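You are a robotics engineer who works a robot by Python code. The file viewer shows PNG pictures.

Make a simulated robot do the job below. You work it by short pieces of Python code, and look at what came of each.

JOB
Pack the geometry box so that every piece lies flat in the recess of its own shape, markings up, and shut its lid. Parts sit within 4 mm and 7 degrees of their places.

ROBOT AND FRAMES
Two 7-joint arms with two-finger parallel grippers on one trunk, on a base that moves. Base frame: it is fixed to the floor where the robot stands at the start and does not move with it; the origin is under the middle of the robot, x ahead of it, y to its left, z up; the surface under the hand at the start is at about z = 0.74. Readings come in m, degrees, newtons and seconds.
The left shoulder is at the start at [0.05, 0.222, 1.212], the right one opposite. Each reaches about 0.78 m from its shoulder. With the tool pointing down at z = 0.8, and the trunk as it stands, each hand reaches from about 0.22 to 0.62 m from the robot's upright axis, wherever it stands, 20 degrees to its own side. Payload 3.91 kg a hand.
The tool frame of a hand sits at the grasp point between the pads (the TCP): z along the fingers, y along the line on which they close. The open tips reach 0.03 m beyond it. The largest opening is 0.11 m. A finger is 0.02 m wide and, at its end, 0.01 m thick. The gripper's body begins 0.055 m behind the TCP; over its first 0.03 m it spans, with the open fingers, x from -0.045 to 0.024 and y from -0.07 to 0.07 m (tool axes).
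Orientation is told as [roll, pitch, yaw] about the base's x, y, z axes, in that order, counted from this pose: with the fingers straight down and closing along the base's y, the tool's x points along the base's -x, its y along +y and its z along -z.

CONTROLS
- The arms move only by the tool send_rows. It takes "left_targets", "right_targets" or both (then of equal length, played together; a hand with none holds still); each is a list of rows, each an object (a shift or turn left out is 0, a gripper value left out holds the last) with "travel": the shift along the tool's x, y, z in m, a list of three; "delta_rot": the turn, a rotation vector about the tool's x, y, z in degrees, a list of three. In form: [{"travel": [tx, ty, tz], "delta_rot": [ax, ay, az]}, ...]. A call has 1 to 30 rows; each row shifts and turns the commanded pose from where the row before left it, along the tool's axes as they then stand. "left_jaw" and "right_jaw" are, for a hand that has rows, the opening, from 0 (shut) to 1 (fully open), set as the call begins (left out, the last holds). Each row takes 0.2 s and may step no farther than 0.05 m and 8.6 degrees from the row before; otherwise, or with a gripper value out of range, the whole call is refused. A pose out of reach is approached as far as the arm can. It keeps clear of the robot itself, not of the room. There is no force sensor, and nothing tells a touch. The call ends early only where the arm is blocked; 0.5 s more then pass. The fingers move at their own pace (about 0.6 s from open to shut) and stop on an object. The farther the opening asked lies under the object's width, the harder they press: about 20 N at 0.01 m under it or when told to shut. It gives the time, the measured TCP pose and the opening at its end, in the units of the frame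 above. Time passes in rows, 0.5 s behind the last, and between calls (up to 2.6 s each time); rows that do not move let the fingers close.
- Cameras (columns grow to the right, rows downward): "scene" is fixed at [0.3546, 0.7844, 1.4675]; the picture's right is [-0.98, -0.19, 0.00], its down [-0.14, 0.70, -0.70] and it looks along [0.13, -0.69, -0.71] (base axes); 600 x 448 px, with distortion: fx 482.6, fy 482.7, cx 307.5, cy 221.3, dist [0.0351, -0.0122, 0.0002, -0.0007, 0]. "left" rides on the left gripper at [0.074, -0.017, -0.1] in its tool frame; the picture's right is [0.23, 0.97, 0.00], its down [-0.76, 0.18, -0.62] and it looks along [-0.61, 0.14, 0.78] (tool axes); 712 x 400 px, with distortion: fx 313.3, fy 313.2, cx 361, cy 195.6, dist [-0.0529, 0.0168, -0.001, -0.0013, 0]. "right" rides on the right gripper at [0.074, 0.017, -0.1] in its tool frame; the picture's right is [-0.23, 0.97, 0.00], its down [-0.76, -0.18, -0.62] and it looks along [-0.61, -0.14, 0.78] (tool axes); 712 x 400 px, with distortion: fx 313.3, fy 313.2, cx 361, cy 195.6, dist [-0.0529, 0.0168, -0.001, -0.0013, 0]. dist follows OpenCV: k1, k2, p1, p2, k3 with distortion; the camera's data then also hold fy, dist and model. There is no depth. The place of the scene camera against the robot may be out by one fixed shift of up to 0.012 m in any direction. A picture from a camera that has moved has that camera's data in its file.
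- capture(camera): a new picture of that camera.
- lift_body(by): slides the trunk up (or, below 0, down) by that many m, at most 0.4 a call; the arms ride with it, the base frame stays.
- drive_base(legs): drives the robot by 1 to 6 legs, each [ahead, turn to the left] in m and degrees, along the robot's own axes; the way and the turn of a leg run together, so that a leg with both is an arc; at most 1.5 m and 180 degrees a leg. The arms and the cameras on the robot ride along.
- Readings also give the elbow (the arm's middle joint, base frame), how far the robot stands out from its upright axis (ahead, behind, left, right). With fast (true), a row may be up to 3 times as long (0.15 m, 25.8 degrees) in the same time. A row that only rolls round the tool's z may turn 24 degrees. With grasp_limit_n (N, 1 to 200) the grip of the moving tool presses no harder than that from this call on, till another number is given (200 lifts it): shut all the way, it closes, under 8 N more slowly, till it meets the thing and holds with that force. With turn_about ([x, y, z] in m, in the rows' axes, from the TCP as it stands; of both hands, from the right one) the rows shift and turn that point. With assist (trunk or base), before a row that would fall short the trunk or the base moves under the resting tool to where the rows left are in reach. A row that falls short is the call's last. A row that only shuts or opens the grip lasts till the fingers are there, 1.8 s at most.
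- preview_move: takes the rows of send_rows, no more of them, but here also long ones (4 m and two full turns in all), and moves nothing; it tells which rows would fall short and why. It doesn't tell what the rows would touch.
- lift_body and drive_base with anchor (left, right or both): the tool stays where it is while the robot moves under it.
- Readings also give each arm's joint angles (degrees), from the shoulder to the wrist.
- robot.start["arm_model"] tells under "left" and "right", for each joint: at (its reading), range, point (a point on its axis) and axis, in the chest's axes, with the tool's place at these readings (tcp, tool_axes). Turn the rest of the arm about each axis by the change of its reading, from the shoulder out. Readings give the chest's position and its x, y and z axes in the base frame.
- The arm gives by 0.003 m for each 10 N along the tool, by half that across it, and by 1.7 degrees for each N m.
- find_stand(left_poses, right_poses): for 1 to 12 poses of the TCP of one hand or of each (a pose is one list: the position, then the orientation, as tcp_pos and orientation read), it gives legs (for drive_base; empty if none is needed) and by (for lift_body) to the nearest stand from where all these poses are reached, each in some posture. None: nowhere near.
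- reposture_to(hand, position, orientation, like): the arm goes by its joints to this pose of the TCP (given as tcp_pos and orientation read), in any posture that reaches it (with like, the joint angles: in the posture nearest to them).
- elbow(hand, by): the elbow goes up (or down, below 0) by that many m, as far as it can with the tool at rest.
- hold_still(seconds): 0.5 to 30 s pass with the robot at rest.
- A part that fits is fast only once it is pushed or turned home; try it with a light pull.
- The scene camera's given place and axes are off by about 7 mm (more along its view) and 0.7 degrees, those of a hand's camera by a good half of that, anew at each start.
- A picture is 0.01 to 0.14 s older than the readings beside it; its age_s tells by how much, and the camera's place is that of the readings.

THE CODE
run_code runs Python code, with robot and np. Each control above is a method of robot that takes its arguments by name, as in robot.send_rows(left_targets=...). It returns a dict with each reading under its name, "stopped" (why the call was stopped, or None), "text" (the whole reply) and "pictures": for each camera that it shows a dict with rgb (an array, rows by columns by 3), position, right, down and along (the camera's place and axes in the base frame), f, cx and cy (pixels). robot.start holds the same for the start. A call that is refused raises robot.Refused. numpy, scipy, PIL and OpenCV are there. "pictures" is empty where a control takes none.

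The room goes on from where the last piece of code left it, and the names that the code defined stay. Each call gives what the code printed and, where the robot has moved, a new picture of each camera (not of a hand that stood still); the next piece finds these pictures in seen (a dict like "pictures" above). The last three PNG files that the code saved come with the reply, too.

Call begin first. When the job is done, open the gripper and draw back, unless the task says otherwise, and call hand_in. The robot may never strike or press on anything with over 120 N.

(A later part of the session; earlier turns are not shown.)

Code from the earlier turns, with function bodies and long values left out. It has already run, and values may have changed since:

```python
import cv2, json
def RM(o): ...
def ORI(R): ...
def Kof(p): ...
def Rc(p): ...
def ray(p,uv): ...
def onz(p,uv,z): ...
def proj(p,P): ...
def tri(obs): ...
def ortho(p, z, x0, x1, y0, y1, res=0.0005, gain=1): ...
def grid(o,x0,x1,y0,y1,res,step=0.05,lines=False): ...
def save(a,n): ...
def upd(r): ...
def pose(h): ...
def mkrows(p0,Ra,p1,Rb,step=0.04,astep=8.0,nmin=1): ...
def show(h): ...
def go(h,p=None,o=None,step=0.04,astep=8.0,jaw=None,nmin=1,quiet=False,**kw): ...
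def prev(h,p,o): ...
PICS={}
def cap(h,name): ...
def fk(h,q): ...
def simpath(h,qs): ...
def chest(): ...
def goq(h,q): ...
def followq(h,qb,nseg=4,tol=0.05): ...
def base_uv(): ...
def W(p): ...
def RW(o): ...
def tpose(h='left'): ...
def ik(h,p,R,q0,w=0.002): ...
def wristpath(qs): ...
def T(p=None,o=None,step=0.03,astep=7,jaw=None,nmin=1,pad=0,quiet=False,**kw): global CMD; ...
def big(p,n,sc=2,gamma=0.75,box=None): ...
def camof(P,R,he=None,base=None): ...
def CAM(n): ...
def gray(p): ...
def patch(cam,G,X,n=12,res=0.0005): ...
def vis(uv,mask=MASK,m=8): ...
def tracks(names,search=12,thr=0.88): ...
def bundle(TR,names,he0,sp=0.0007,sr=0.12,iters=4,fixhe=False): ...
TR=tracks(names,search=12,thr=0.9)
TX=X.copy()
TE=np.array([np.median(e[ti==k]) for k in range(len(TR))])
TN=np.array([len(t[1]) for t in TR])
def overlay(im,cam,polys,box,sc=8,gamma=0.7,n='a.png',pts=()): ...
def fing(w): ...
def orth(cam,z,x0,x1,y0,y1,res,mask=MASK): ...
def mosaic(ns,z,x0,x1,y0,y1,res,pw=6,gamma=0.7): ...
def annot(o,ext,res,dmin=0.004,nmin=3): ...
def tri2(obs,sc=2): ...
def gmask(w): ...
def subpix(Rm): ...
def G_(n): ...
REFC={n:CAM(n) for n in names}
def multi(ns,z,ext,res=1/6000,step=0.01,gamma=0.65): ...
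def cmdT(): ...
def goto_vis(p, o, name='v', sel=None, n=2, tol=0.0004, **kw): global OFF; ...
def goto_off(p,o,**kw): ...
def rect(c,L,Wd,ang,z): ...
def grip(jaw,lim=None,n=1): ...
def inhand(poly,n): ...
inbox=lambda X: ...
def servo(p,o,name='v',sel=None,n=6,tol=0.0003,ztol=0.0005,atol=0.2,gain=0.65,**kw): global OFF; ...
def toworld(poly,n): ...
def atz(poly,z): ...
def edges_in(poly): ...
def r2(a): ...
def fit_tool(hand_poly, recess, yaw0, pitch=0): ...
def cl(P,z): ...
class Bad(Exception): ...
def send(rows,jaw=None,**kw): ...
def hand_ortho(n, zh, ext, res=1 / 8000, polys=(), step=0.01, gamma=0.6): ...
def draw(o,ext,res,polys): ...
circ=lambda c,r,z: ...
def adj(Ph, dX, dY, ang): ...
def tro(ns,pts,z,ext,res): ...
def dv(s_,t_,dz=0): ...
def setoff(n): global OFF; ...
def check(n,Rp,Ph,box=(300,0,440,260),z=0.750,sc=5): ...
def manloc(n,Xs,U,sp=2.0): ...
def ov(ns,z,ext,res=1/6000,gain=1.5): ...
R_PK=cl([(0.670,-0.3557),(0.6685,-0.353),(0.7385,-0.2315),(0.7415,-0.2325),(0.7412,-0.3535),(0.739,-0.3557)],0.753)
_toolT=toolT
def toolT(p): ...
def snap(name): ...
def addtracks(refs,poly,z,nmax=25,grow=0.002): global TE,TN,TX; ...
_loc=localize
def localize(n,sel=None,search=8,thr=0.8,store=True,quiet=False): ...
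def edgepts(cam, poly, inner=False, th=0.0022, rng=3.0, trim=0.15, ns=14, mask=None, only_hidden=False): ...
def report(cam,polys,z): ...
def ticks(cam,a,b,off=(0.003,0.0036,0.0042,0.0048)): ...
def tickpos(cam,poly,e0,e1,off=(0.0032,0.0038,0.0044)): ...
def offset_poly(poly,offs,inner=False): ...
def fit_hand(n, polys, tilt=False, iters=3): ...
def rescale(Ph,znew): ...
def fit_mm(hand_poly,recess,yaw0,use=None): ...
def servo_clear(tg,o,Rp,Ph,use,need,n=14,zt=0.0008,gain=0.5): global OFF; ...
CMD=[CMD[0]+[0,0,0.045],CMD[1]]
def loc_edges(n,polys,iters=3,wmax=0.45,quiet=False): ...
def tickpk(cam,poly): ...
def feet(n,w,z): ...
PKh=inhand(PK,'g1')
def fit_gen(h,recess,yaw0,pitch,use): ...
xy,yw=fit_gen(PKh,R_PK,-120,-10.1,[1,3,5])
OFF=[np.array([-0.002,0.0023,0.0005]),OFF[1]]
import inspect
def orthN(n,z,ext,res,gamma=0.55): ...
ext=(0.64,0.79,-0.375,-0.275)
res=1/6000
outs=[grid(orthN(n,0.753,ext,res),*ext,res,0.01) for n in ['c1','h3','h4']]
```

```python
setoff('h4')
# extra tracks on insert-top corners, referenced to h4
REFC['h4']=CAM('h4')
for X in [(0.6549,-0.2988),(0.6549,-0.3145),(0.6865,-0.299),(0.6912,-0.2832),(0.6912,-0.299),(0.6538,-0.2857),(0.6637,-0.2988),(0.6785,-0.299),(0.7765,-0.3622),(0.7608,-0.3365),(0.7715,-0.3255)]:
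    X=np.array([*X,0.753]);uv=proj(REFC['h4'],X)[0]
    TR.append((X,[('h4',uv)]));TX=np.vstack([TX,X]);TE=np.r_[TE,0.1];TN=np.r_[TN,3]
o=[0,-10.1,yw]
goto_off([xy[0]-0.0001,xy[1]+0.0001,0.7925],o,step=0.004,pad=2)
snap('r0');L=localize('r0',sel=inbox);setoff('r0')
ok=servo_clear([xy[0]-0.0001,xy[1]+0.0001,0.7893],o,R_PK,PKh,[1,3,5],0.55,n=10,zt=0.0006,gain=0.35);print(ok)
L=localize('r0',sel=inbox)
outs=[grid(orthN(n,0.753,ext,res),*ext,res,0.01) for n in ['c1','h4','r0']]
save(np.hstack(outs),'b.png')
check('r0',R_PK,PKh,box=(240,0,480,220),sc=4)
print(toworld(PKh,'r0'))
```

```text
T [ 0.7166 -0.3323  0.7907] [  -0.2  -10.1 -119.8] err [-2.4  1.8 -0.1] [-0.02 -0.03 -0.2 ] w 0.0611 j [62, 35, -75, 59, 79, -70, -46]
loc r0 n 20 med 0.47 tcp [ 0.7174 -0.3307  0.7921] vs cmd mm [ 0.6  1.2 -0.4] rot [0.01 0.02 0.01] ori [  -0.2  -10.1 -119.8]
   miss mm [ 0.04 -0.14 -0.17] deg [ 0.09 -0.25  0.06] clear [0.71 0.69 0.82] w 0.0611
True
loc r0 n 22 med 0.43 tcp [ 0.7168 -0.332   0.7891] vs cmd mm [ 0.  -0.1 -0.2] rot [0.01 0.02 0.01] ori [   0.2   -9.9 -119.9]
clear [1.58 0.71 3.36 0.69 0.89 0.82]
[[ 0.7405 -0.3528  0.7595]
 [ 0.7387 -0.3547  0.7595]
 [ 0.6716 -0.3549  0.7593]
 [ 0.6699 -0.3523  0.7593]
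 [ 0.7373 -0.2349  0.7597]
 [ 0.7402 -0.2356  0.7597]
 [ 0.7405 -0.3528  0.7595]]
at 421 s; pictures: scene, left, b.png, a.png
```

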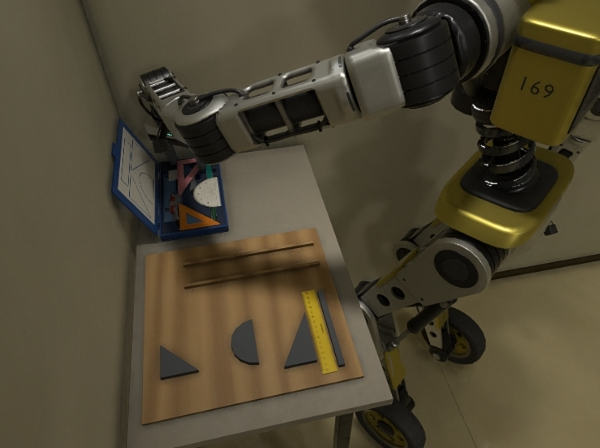

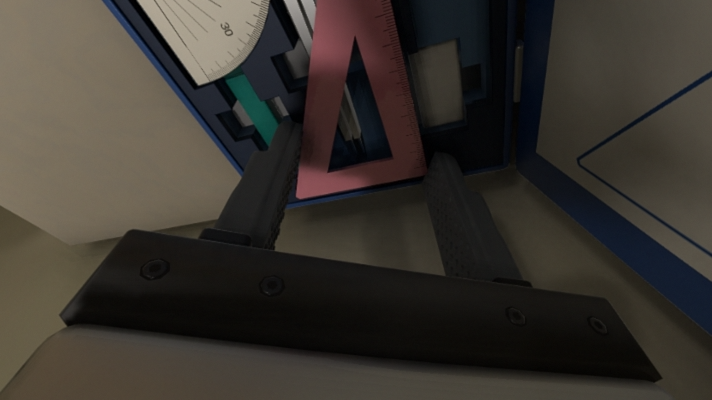

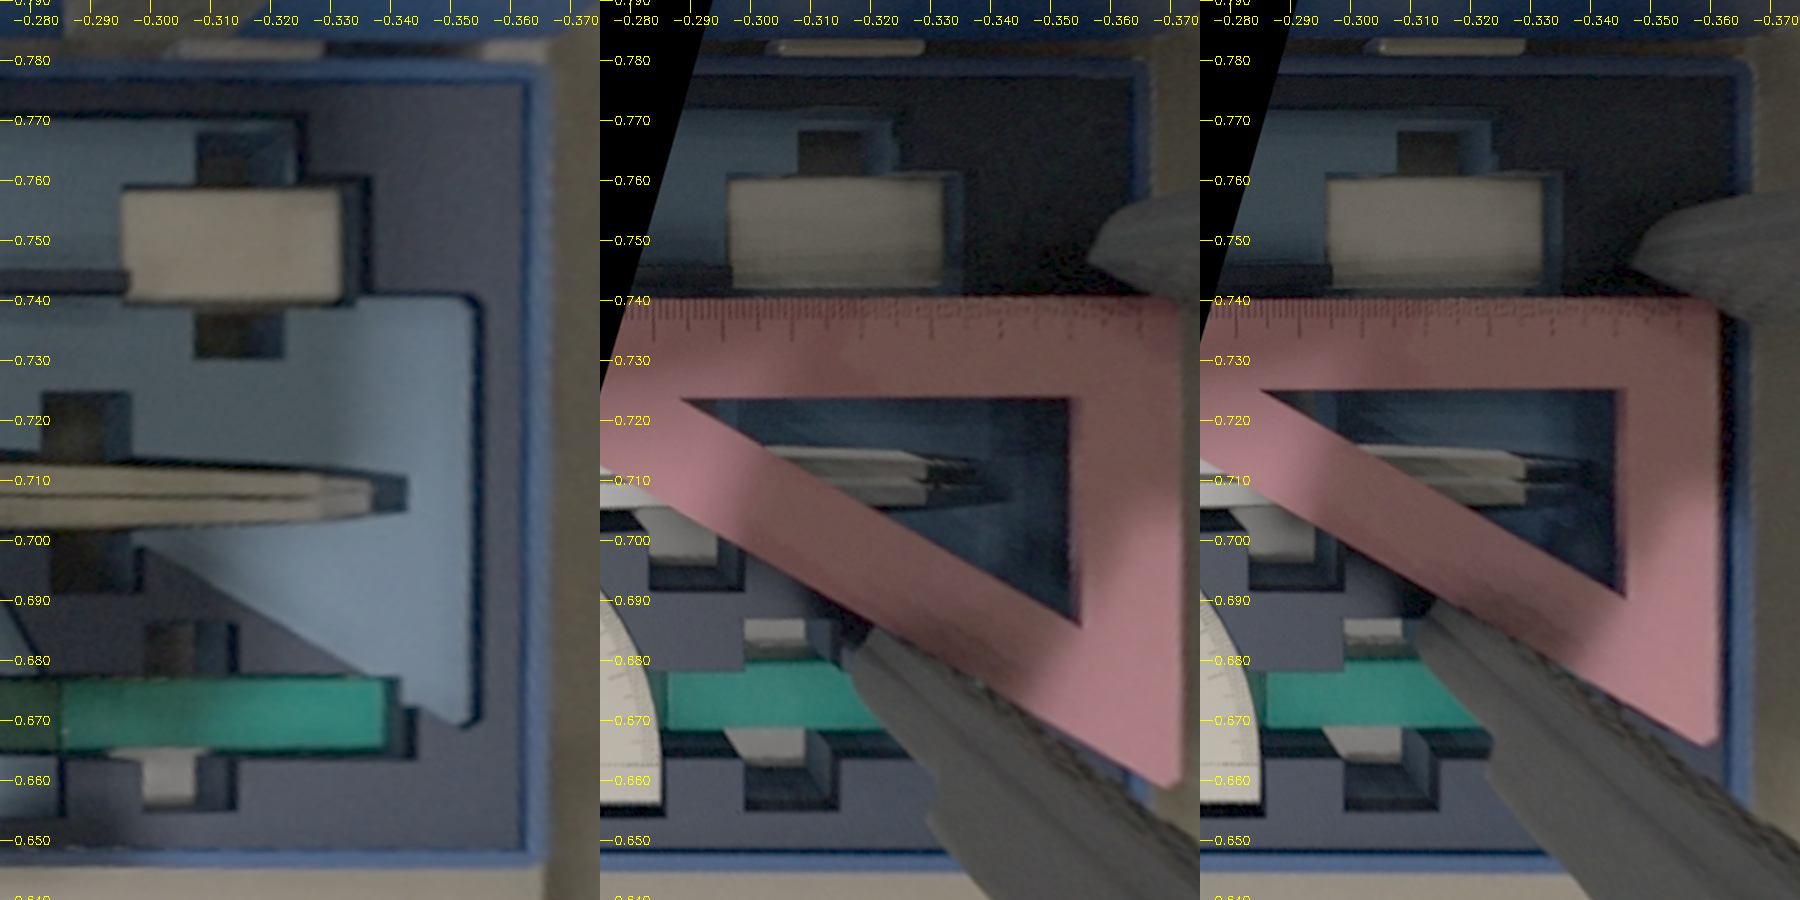

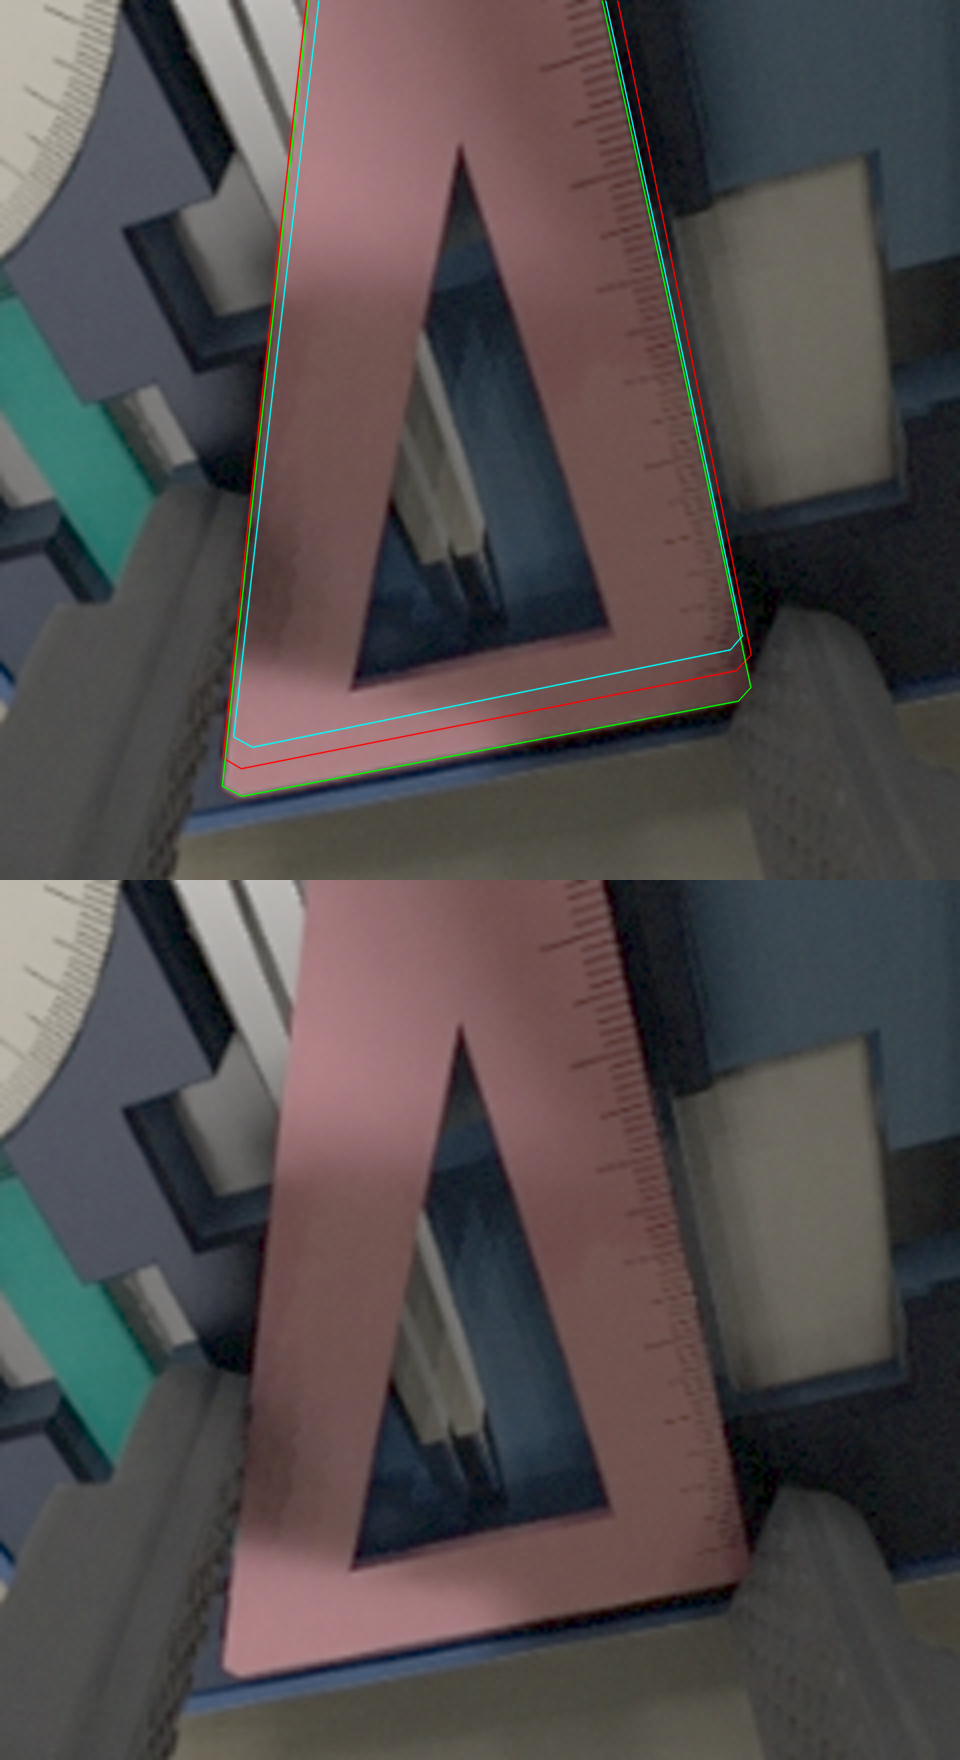

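```python
grip(0.0665/0.11,None,3)
snap('r1');L=localize('r1',sel=inbox)
check('r1',R_PK,PKh,box=(240,0,480,220),sc=4)
```

```text
grip w 0.0666 t 422.4
loc r1 n 26 med 0.88 tcp [ 0.7164 -0.3324  0.7885] vs cmd mm [-0.4 -0.4 -0.6] rot [0.01 0.05 0.09] ori [   0.1   -9.9 -119.9]
clear [1.03 0.61 3.87 1.1  0.88 0.43]
at 422 s; pictures: scene, left, a.png
```

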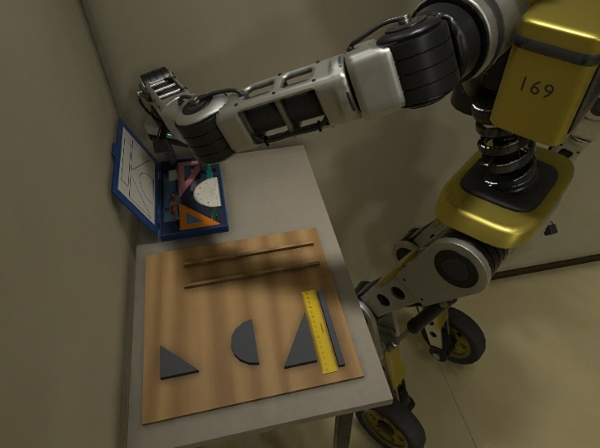

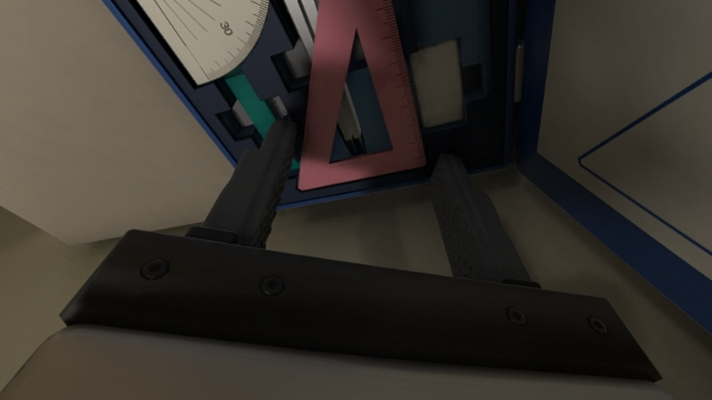

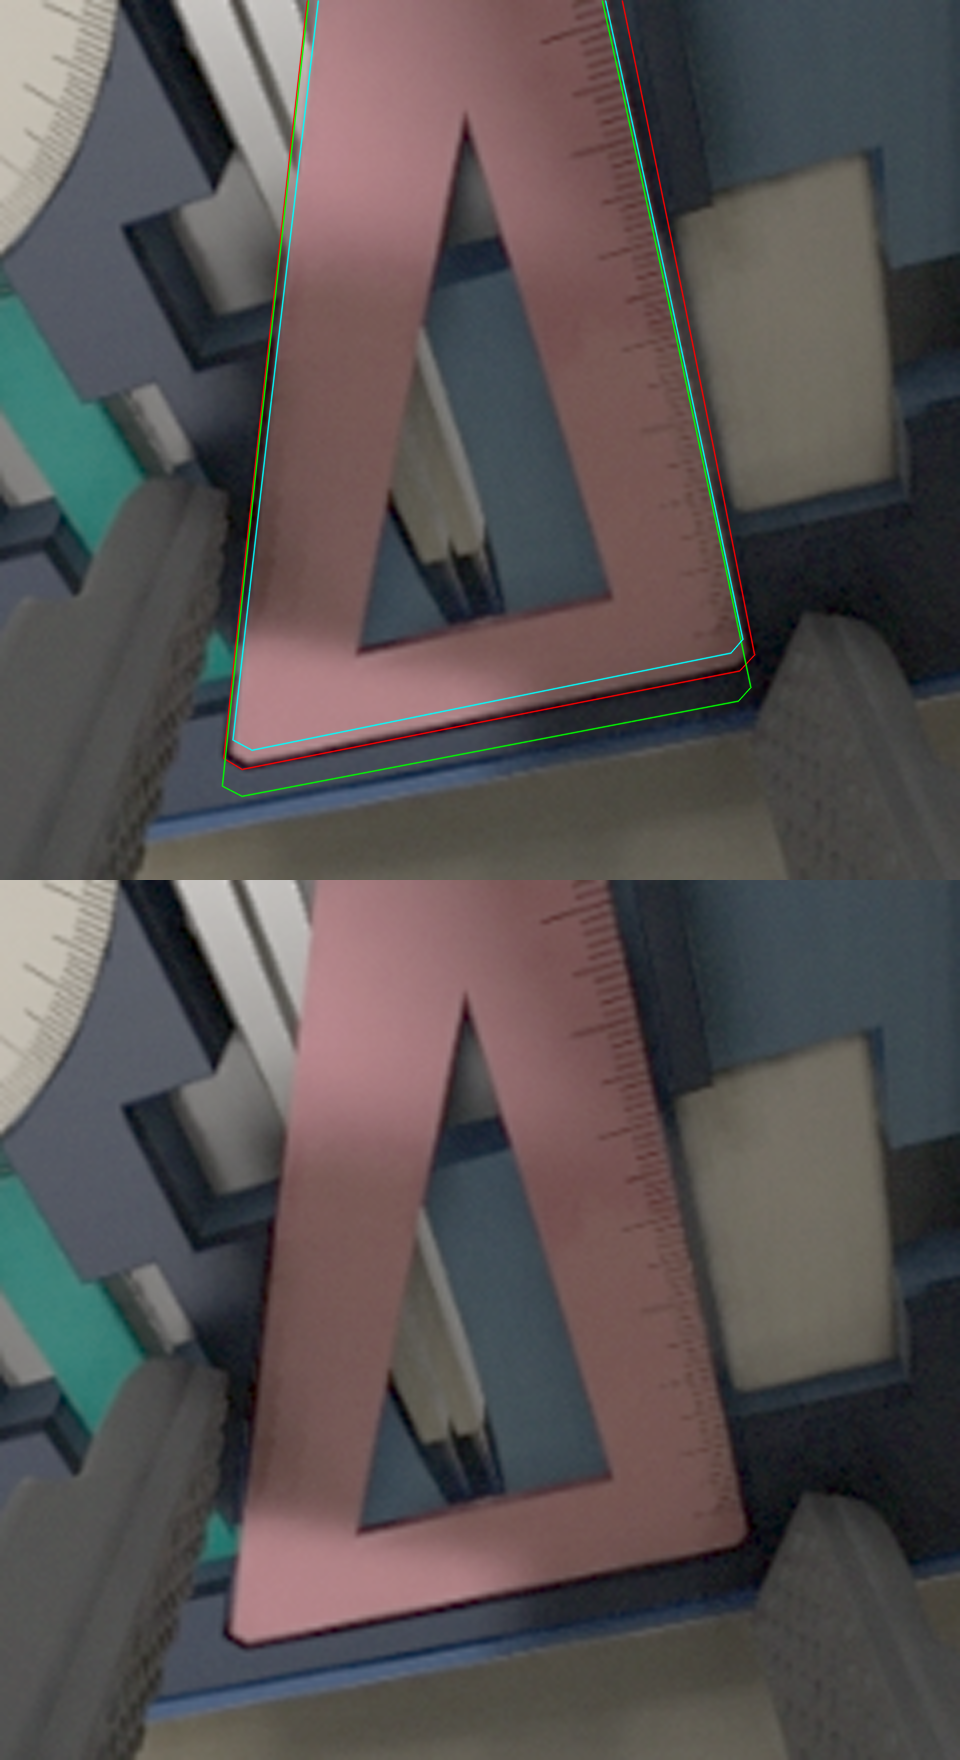

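```python
goto_off([xy[0],xy[1],0.81],[0,-10.1,yw],step=0.008)
goto_off([0.70,-0.29,0.835],[0,-5,-105],step=0.02)
grip(1.0,30,2)
for n,p,o_ in [('f1',[0.70,-0.275,0.836],[0,0,-90]),('f0',[0.70,-0.205,0.836],[0,0,-90]),('f3',[0.70,-0.19,0.836],[0,0,0]),('f2',[0.70,-0.27,0.836],[0,0,0])]:
    goto_off(p,o_,pad=2,quiet=True);snap(n);localize(n,sel=inbox);setoff(n)
ext=(0.64,0.79,-0.375,-0.115);res=1/6000
save(grid(mosaic(['f0','f1','f2','f3'],0.752,*ext,res),*ext,res,0.01),'a.png')
```

```text
T [ 0.717  -0.3329  0.8089] [  -0.1  -10.  -119.8] err [-1.5  2.3  0.1] [ 0.21 -0.22 -0.03] w 0.0666 j [64, 36, -74, 61, 79, -72, -45]
T [ 0.7025 -0.2921  0.8347] [   0.    -5.3 -105.2] err [0.9 1.2 0.9] [-0.21 -0.18 -0.33] w 0.0666 j [65, 45, -76, 79, 76, -77, -20]
grip w 0.1099 t 425.1
loc f1 n 81 med 0.68 tcp [ 0.7    -0.2757  0.8356] vs cmd mm [ 0.  -0.7 -0.4] rot [-0.    0.05  0.01] ori [ -0.2  -0.1 -90.3]
loc f0 n 93 med 0.48 tcp [ 0.6993 -0.2061  0.8366] vs cmd mm [-0.7 -1.1  0.6] rot [0.02 0.02 0.02] ori [ -0.2  -0.1 -89.9]
loc f3 n 89 med 0.83 tcp [ 0.6995 -0.1898  0.8363] vs cmd mm [-0.5  0.2  0.3] rot [ 0.03 -0.03  0.05] ori [ 0.2 -0.2  0. ]
loc f2 n 89 med 0.49 tcp [ 0.7012 -0.269   0.8359] vs cmd mm [ 1.2  1.  -0.1] rot [ 0.02 -0.07  0.02] ori [-0.3  0.  -0.2]
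at 432 s; pictures: scene, left, a.png
```

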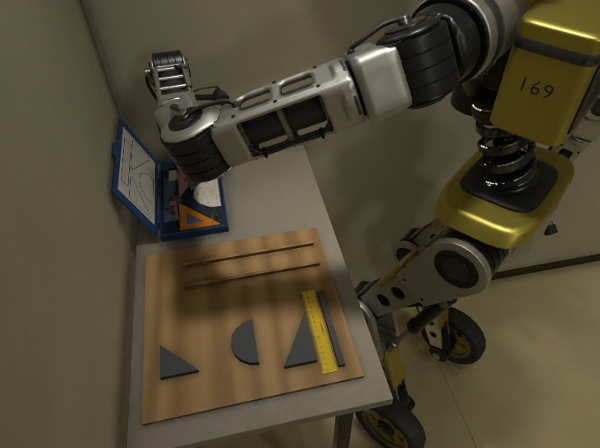

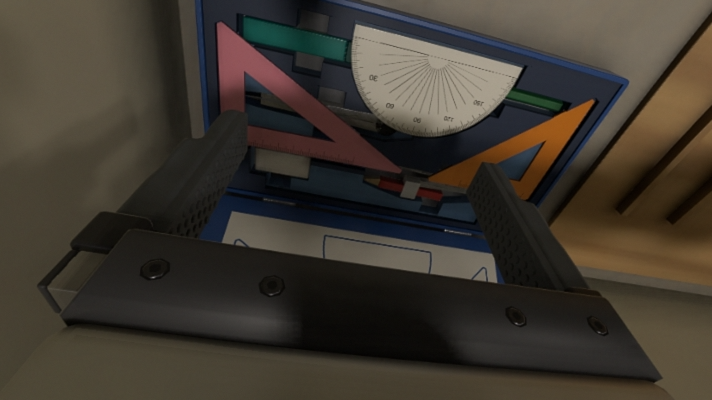

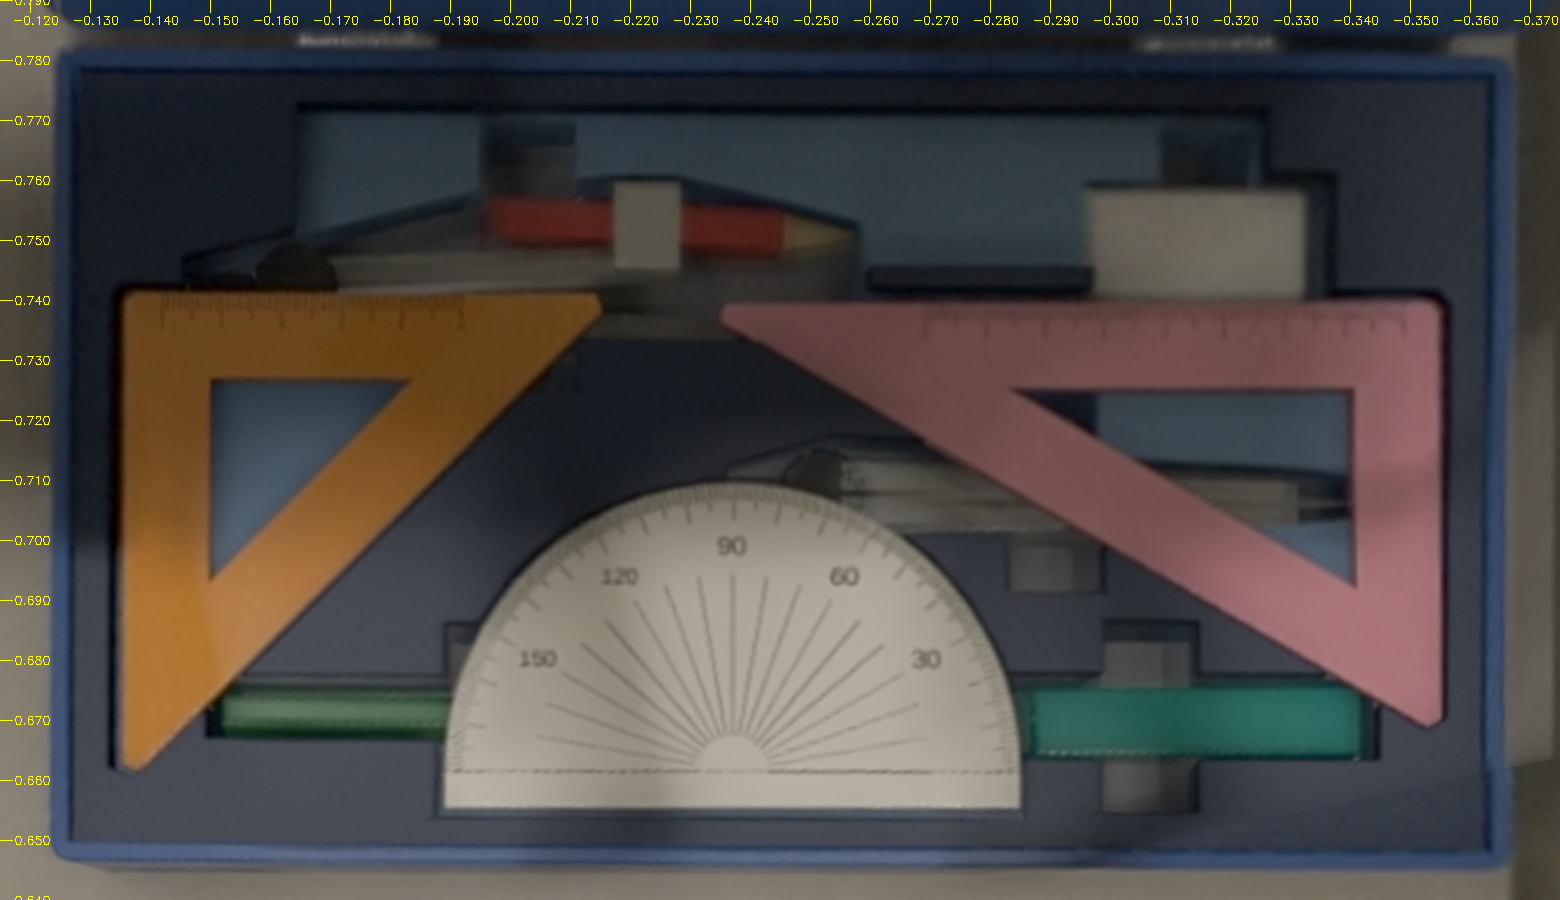

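```python
def zscan(ns,X,zs=np.arange(0.747,0.760,0.00025),h=0.006,res=0.0003):
    sc=[];use=[]
    for n in ns:
        cam=CAM(n);u=proj(cam,[*X,0.752])[0]
        if vis(u,gmask(PICS[n]['w']),12) and (np.array([*X,0.752])-cam['position'])@cam['along']>0.05: use.append(n)
    if len(use)<2:return None,use
    for z in zs:
        Ps=[]
        for n in use:
            o_,_,_,_=orth(CAM(n),z,X[0]-h,X[0]+h,X[1]-h,X[1]+h,res)
            g=cv2.GaussianBlur(o_.astype(np.float32),(0,0),1.2);g=g-g.mean((0,1));Ps.append(g.ravel()/np.linalg.norm(g))
        Ps=np.array(Ps);C=Ps@Ps.T;sc.append((C.sum()-len(use))/(len(use)*(len(use)-1)))
    i=int(np.argmax(sc));return (round(float(zs[i]),4),round(float(sc[i]),2)),use
ns=['f0','f1','f2','f3','r2','h2']
for nm,X in [('pk tip',(0.738,-0.238)),('pk 90',(0.738,-0.353)),('pk 60',(0.671,-0.353)),('pk in tip',(0.725,-0.286)),('pk in 90',(0.724,-0.340)),('pk in 60',(0.694,-0.340)),
             ('or 90',(0.739,-0.138)),('or r',(0.739,-0.212)),('or f',(0.664,-0.137)),('or in90',(0.726,-0.151)),('or in r',(0.726,-0.181)),('or in f',(0.696,-0.151)),
             ('pr 90',(0.699,-0.237)),('pr 150',(0.680,-0.204)),('pr 30',(0.680,-0.269)),('pr c',(0.665,-0.237))]:
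    print(nm,*zscan(['f0','f1','f2','f3'] if nm[:2]=='pk' else ['f0','f1','f2','f3','r2'],X))
```

```text
pk tip (0.7512, 0.92) ['f0', 'f1', 'f2', 'f3']
pk 90 (0.751, 0.99) ['f1', 'f3']
pk 60 (0.752, 0.99) ['f1', 'f2']
pk in tip (0.7522, 0.98) ['f0', 'f1', 'f2']
pk in 90 (0.7512, 0.91) ['f1', 'f3']
pk in 60 (0.7515, 0.96) ['f1', 'f2', 'f3']
or 90 (0.7517, 0.95) ['f3', 'r2']
or r (0.7517, 0.7) ['f0', 'f1', 'f2', 'f3', 'r2']
or f (0.7525, 0.97) ['f2', 'f3']
or in90 (0.7517, 0.94) ['f0', 'f3', 'r2']
or in r (0.7517, 0.94) ['f0', 'f3', 'r2']
or in f (0.752, 0.89) ['f2', 'f3', 'r2']
pr 90 (0.752, 0.7) ['f0', 'f1', 'f2', 'f3']
pr 150 (0.7522, 0.67) ['f0', 'f2', 'f3', 'r2']
pr 30 (0.7522, 0.68) ['f0', 'f1', 'f2', 'f3']
pr c (0.7522, 0.57) ['f0', 'f1', 'f2', 'f3']
at 432 s; pictures: none, as the robot has not moved
```

```python
goto_off([0.68,-0.10,0.85],[0,0,0],quiet=True)
goto_off([0.58,0.05,0.85],[0,0,0],quiet=True)
for n,p,o_ in [('u0',[0.56,0.09,0.825],[0,0,0]),('u1',[0.56,0.19,0.825],[0,0,0]),('u2',[0.53,0.21,0.825],[0,0,90]),('u3',[0.53,0.11,0.825],[0,0,90])]:
    goto_off(p,o_,pad=2);snap(n);localize(n,sel=lambda X:X[1]>-0.11);setoff(n)
ext=(0.46,0.60,-0.02,0.26);res=1/6000
save(grid(mosaic(['u0','u1','u2','u3'],0.7457,*ext,res),*ext,res,0.01),'a.png')
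save(np.vstack([np.hstack([PICS['u0']['rgb'],PICS['u1']['rgb']]),np.hstack([PICS['u2']['rgb'],PICS['u3']['rgb']])]),'b.png')
```

```text
T [0.5625 0.0884 0.8249] [-0.  -0.3 -0.2] err [1.  1.1 1.4] [-0.16 -0.29 -0.64] w 0.1099 j [40, 115, -99, 141, 52, -42, 93]
few features 3
Traceback (most recent call last):
  File "code106", line 4, in <module>
    goto_off(p,o_,pad=2);snap(n);localize(n,sel=lambda X:X[1]>-0.11);setoff(n)
                                                                     ~~~~~~^^^
  File "code65", line 4, in setoff
    L=PICS[n]['ref'];c=cmdT();OFF=[L[0]-c[0],L[1]@c[1].T]
      ~~~~~~~^^^^^^^
KeyError: 'ref'
at 436 s; pictures: scene, left
```

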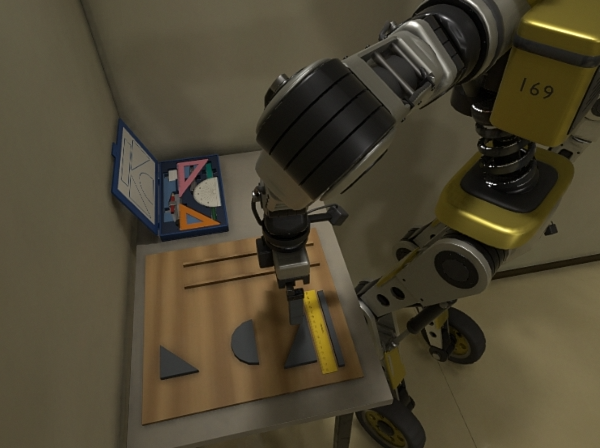

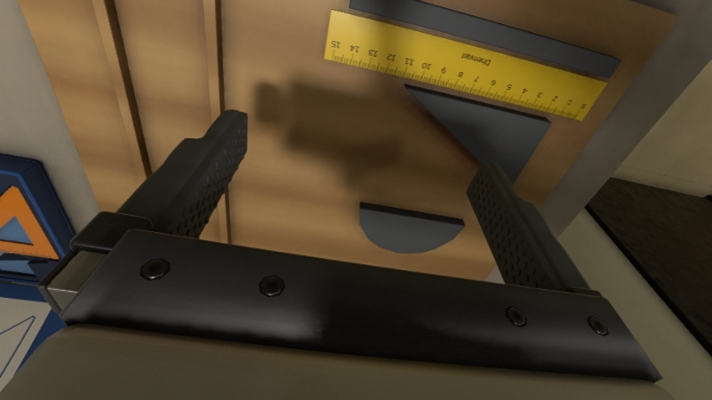

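```python
OFF=[np.zeros(3),np.eye(3)]
for n,p,o_ in [('u0',[0.575,0.09,0.825],[0,0,0]),('u1',[0.575,0.18,0.825],[0,0,0]),('u2',[0.53,0.22,0.825],[0,0,90]),('u3',[0.53,0.12,0.825],[0,0,90])]:
    goto_off(p,o_,pad=2);snap(n);PICS[n].pop('ref',None)
ext=(0.485,0.575,0.03,0.25);res=1/5000
save(np.vstack([grid(orthN(n,0.7457,ext,res,0.8),*ext,res,0.01) for n in ['u0','u1','u2','u3']]),'a.png')
save(np.vstack([np.hstack([PICS['u0']['rgb'],PICS['u1']['rgb']]),np.hstack([PICS['u2']['rgb'],PICS['u3']['rgb']])]),'b.png')
```

```text
T [0.5772 0.093  0.826 ] [ 0.1 -0.2 -0.1] err [2.2 3.  1. ] [ 0.1 -0.2 -0.1] w 0.1099 j [40, 115, -96, 138, 57, -41, 88]
T [0.5782 0.1838 0.8252] [-0.  -0.3 -0.2] err [3.2 3.8 0.2] [-0.  -0.3 -0.2] w 0.1099 j [31, 125, -104, 131, 62, -21, 72]
T [0.5306 0.2221 0.8254] [ 0.   0.3 89.8] err [0.6 2.1 0.4] [-0.3  0.  -0.2] w 0.1099 j [52, 138, -124, 133, 64, -27, 142]
T [0.5317 0.1217 0.8245] [-0.1  0.1 89.6] err [ 1.7  1.7 -0.5] [-0.1 -0.1 -0.4] w 0.1099 j [65, 128, -123, 143, 50, -48, 168]
at 442 s; pictures: scene, left, a.png, b.png
```

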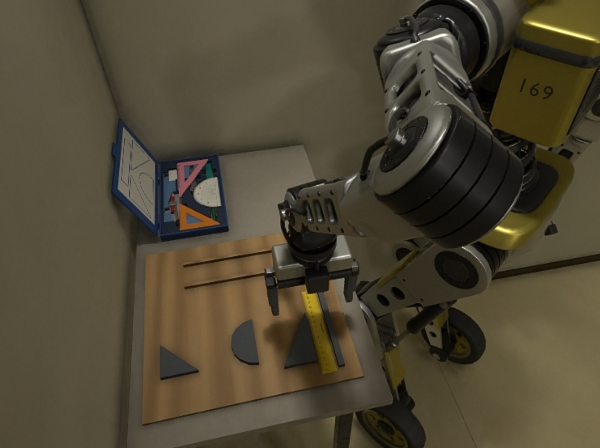

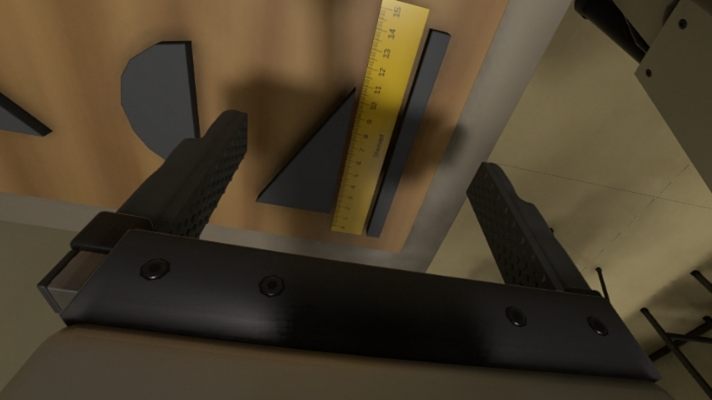

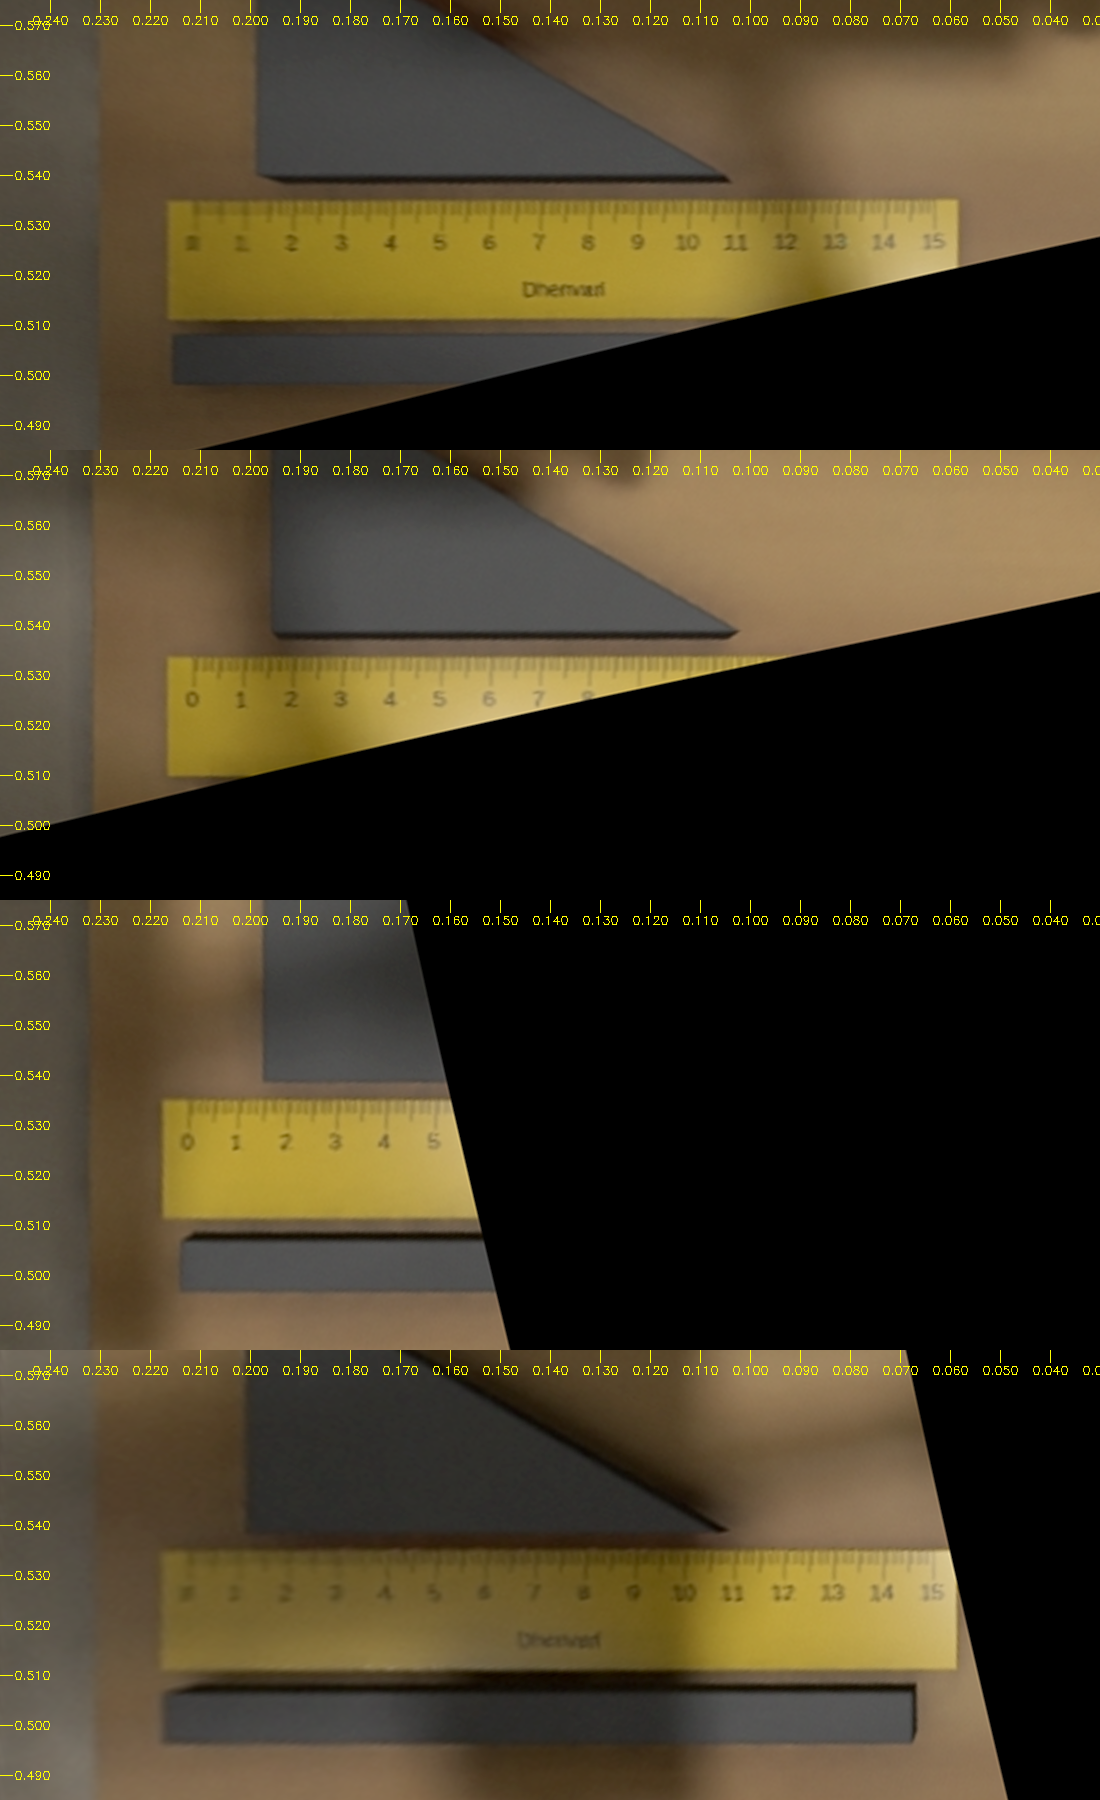

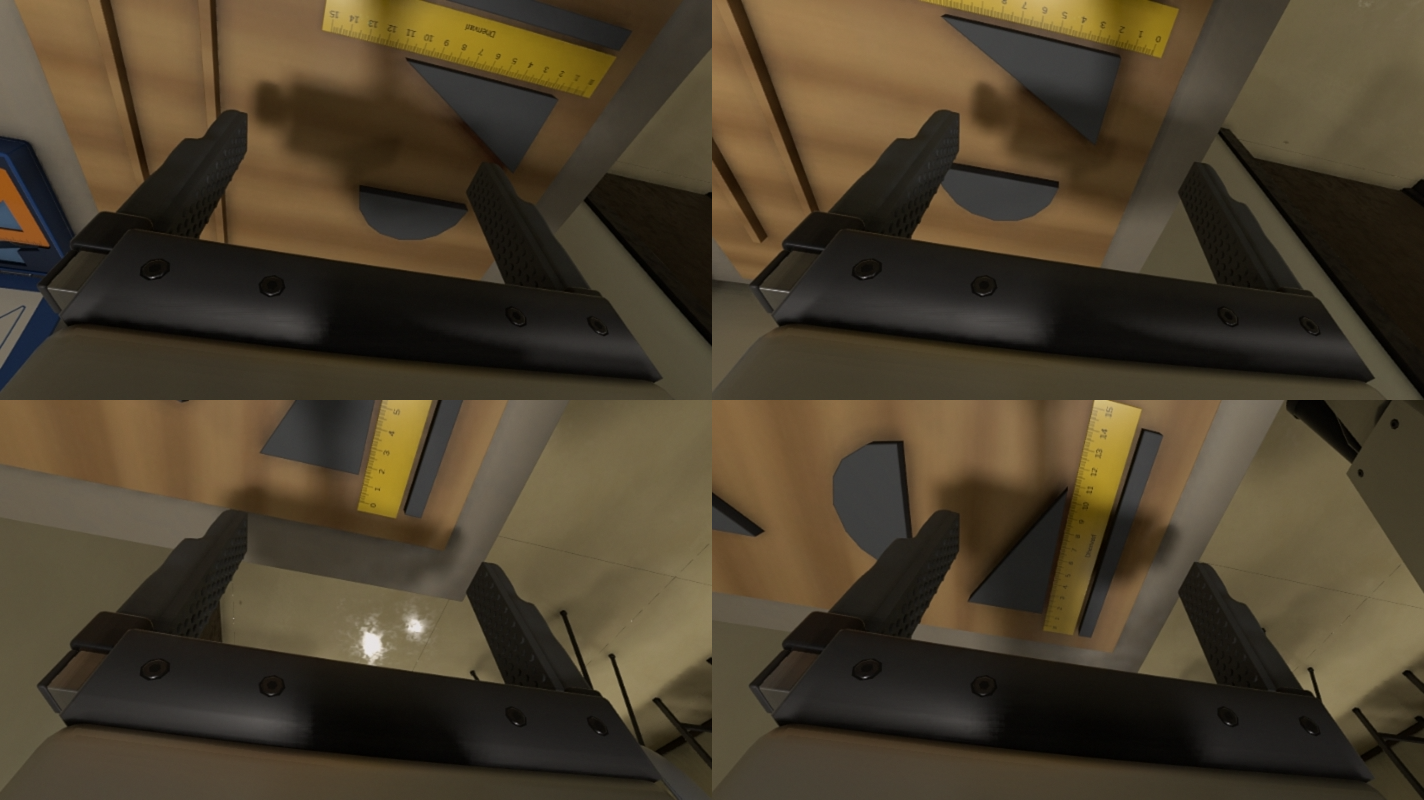

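```python
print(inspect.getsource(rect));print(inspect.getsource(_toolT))
RUP=np.array([[0.5112,0.0578,0.7455],[0.5352,0.0578,0.7455],[0.5352,0.2178,0.7455],[0.5112,0.2178,0.7455],[0.5112,0.0578,0.7455]])
for n in ['u0','u3']:
    loc_edges(n,[(RUP,False)],wmax=5)
grip(0.034/0.11,30,2)
T([0.53,0.08,0.83],[0,0,0],astep=8,quiet=True)
T([0.523,0.10,0.825],[0,0,-90],astep=8,pad=2);snap('u4');loc_edges('u4',[(RUP,False)],wmax=5)
T([0.523,0.056,0.805],[0,0,-90],pad=2);snap('u5');loc_edges('u5',[(RUP,False)],wmax=5)
ext=(0.485,0.565,-0.01,0.19);res=1/6000
save(np.vstack([grid(orthN(n,0.7455,ext,res,0.8),*ext,res,0.01) for n in ['u3','u4','u5']]),'a.png')
```

```text
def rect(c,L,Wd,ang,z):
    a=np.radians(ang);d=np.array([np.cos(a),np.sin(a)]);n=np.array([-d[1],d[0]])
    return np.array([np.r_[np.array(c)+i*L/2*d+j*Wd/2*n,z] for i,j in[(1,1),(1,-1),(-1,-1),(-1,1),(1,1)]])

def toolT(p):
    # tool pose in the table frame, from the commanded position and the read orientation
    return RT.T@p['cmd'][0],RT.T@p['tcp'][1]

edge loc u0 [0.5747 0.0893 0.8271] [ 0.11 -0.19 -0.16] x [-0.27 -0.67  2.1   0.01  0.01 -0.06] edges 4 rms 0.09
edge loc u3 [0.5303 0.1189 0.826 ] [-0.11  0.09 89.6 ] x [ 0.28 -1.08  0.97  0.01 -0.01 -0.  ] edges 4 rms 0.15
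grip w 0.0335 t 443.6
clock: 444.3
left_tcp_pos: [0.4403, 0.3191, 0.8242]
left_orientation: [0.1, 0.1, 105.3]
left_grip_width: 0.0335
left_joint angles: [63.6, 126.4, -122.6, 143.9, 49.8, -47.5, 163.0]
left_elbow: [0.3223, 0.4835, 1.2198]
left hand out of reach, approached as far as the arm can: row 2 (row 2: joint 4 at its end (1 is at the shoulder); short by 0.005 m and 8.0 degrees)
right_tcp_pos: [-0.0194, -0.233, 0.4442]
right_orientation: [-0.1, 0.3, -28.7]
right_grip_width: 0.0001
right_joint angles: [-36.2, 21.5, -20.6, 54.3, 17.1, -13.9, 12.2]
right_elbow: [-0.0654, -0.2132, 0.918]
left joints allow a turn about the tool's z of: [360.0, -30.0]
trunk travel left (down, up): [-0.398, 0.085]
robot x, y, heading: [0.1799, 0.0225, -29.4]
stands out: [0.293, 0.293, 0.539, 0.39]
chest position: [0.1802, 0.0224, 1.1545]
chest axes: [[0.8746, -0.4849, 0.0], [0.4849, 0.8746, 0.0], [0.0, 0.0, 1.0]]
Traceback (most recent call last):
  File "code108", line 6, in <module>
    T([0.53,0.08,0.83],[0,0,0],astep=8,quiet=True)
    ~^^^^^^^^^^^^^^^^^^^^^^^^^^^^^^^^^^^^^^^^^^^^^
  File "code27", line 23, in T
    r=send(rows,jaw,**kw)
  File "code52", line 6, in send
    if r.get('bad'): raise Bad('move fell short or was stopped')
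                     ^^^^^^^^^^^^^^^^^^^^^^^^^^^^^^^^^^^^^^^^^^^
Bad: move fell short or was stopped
at 444 s; pictures: scene, left
```

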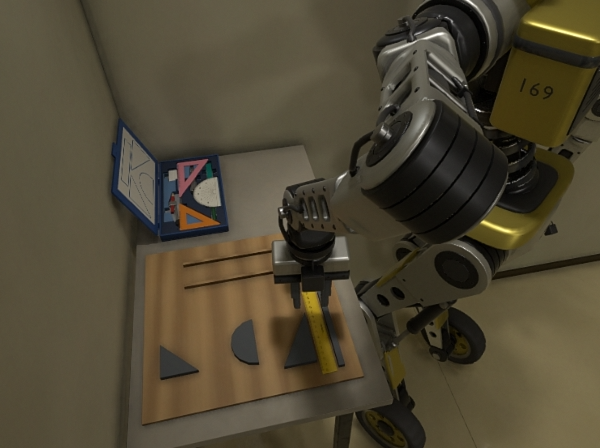

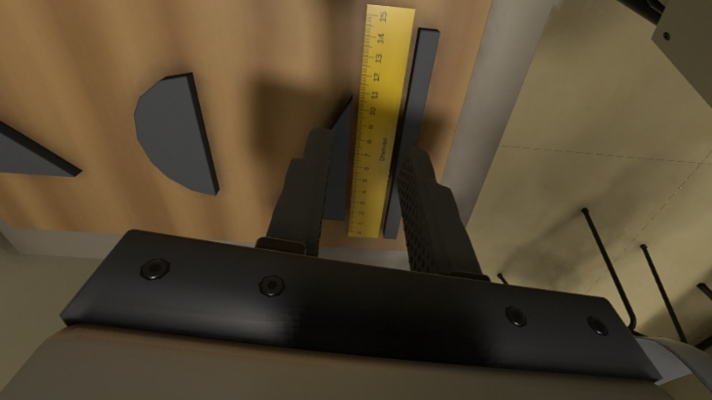

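```python
print(cmdT()[0],ORI(cmdT()[1]),tpose())
r=robot.lift_body(by=0.06);print(r['text'][:900])
```

```text
[0.5306 0.1189 0.8242] [ 0.1  0.1 82. ] (array([0.5306, 0.1189, 0.8242]), array([ 0.1,  0.1, 82. ]))
clock: 445.6
left_tcp_pos: [0.4409, 0.3214, 0.8851]
left_orientation: [0.2, 0.1, 105.5]
left_grip_width: 0.0335
left_joint angles: [64.5, 126.7, -123.3, 143.8, 49.8, -47.7, 162.6]
left_elbow: [0.3206, 0.4826, 1.2764]
right_tcp_pos: [-0.0195, -0.2319, 0.5047]
right_orientation: [0.0, 0.2, -28.7]
right_grip_width: 0.0001
right_joint angles: [-35.9, 21.5, -20.7, 53.9, 17.3, -13.8, 12.2]
right_elbow: [-0.063, -0.2126, 0.9776]
trunk travel left (down, up): [-0.458, 0.025]
robot x, y, heading: [0.1799, 0.0225, -29.4]
stands out: [0.293, 0.293, 0.539, 0.389]
chest position: [0.18, 0.0235, 1.215]
chest axes: [[0.8746, -0.4849, 0.0001], [0.4849, 0.8746, 0.0], [-0.0001, 0.0, 1.0]]
at 446 s; pictures: scene, right, left
```

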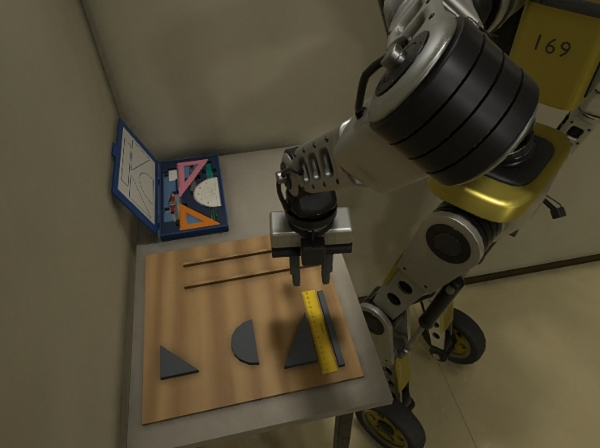

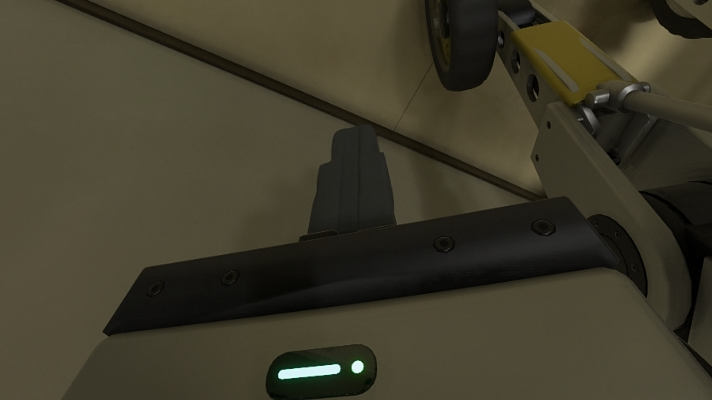

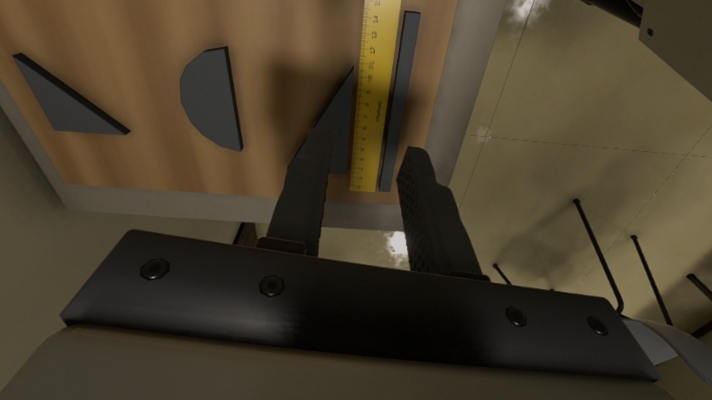

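```python
CMD[0]=CMD[0]+np.array([0,0,0.06])
T([0.58,0.12,0.84],[0,0,80],pad=1)
T([0.58,0.11,0.835],[0,0,0],astep=8)
T([0.56,0.10,0.83],[0,0,-90],astep=8)
print(prev('left',W([0.523,0.055,0.777]),RW([0,0,-90])))
T([0.523,0.11,0.82],[0,0,-90],astep=8,pad=2);snap('u4');loc_edges('u4',[(RUP,False)],wmax=5)
T([0.523,0.056,0.803],[0,0,-90],pad=2);snap('u5');loc_edges('u5',[(RUP,False)],wmax=5)
ext=(0.485,0.565,-0.01,0.19);res=1/6000
save(np.vstack([grid(orthN(n,0.7455,ext,res,0.8),*ext,res,0.01) for n in ['u3','u4','u5']]),'a.png')
```

```text
T [0.5803 0.1191 0.8407] [ 0.2  0.  80.2] err [ 0.3 -0.9  0.7] [0.03 0.2  0.2 ] w 0.0335 j [66, 115, -124, 130, 54, -42, 159]
T [0.5821 0.1095 0.8339] [0.1 0.  0.1] err [ 2.1 -0.5 -1.1] [0.1 0.  0.1] w 0.0335 j [46, 109, -110, 130, 50, -36, 91]
T [0.5616 0.0994 0.8292] [  0.   -0.1 -90.2] err [ 1.6 -0.6 -0.8] [-0.1  0.  -0.2] w 0.0335 j [30, 104, -100, 132, 38, -35, 16]
every row is in reach
T [0.525  0.1101 0.8212] [  0.2  -0.1 -90. ] err [2.  0.1 1.2] [-0.1 -0.2  0. ] w 0.0335 j [31, 102, -108, 135, 21, -36, 30]
edge loc u4 [0.5232 0.1073 0.821 ] [  0.2   -0.12 -89.96] x [ 0.25 -2.66  0.96 -0.02 -0.    0.04] edges 3 rms 0.08
T [0.5243 0.0564 0.8025] [  0.    0.  -89.9] err [ 1.3  0.4 -0.5] [ 0.  -0.   0.1] w 0.0335 j [33, 91, -103, 133, 28, -45, 31]
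edge loc u5 [0.5232 0.056  0.8034] [  0.     0.   -89.88] x [ 0.17 -0.    0.4   0.   -0.    0.02] edges 2 rms 0.14
at 454 s; pictures: scene, left, a.png
```

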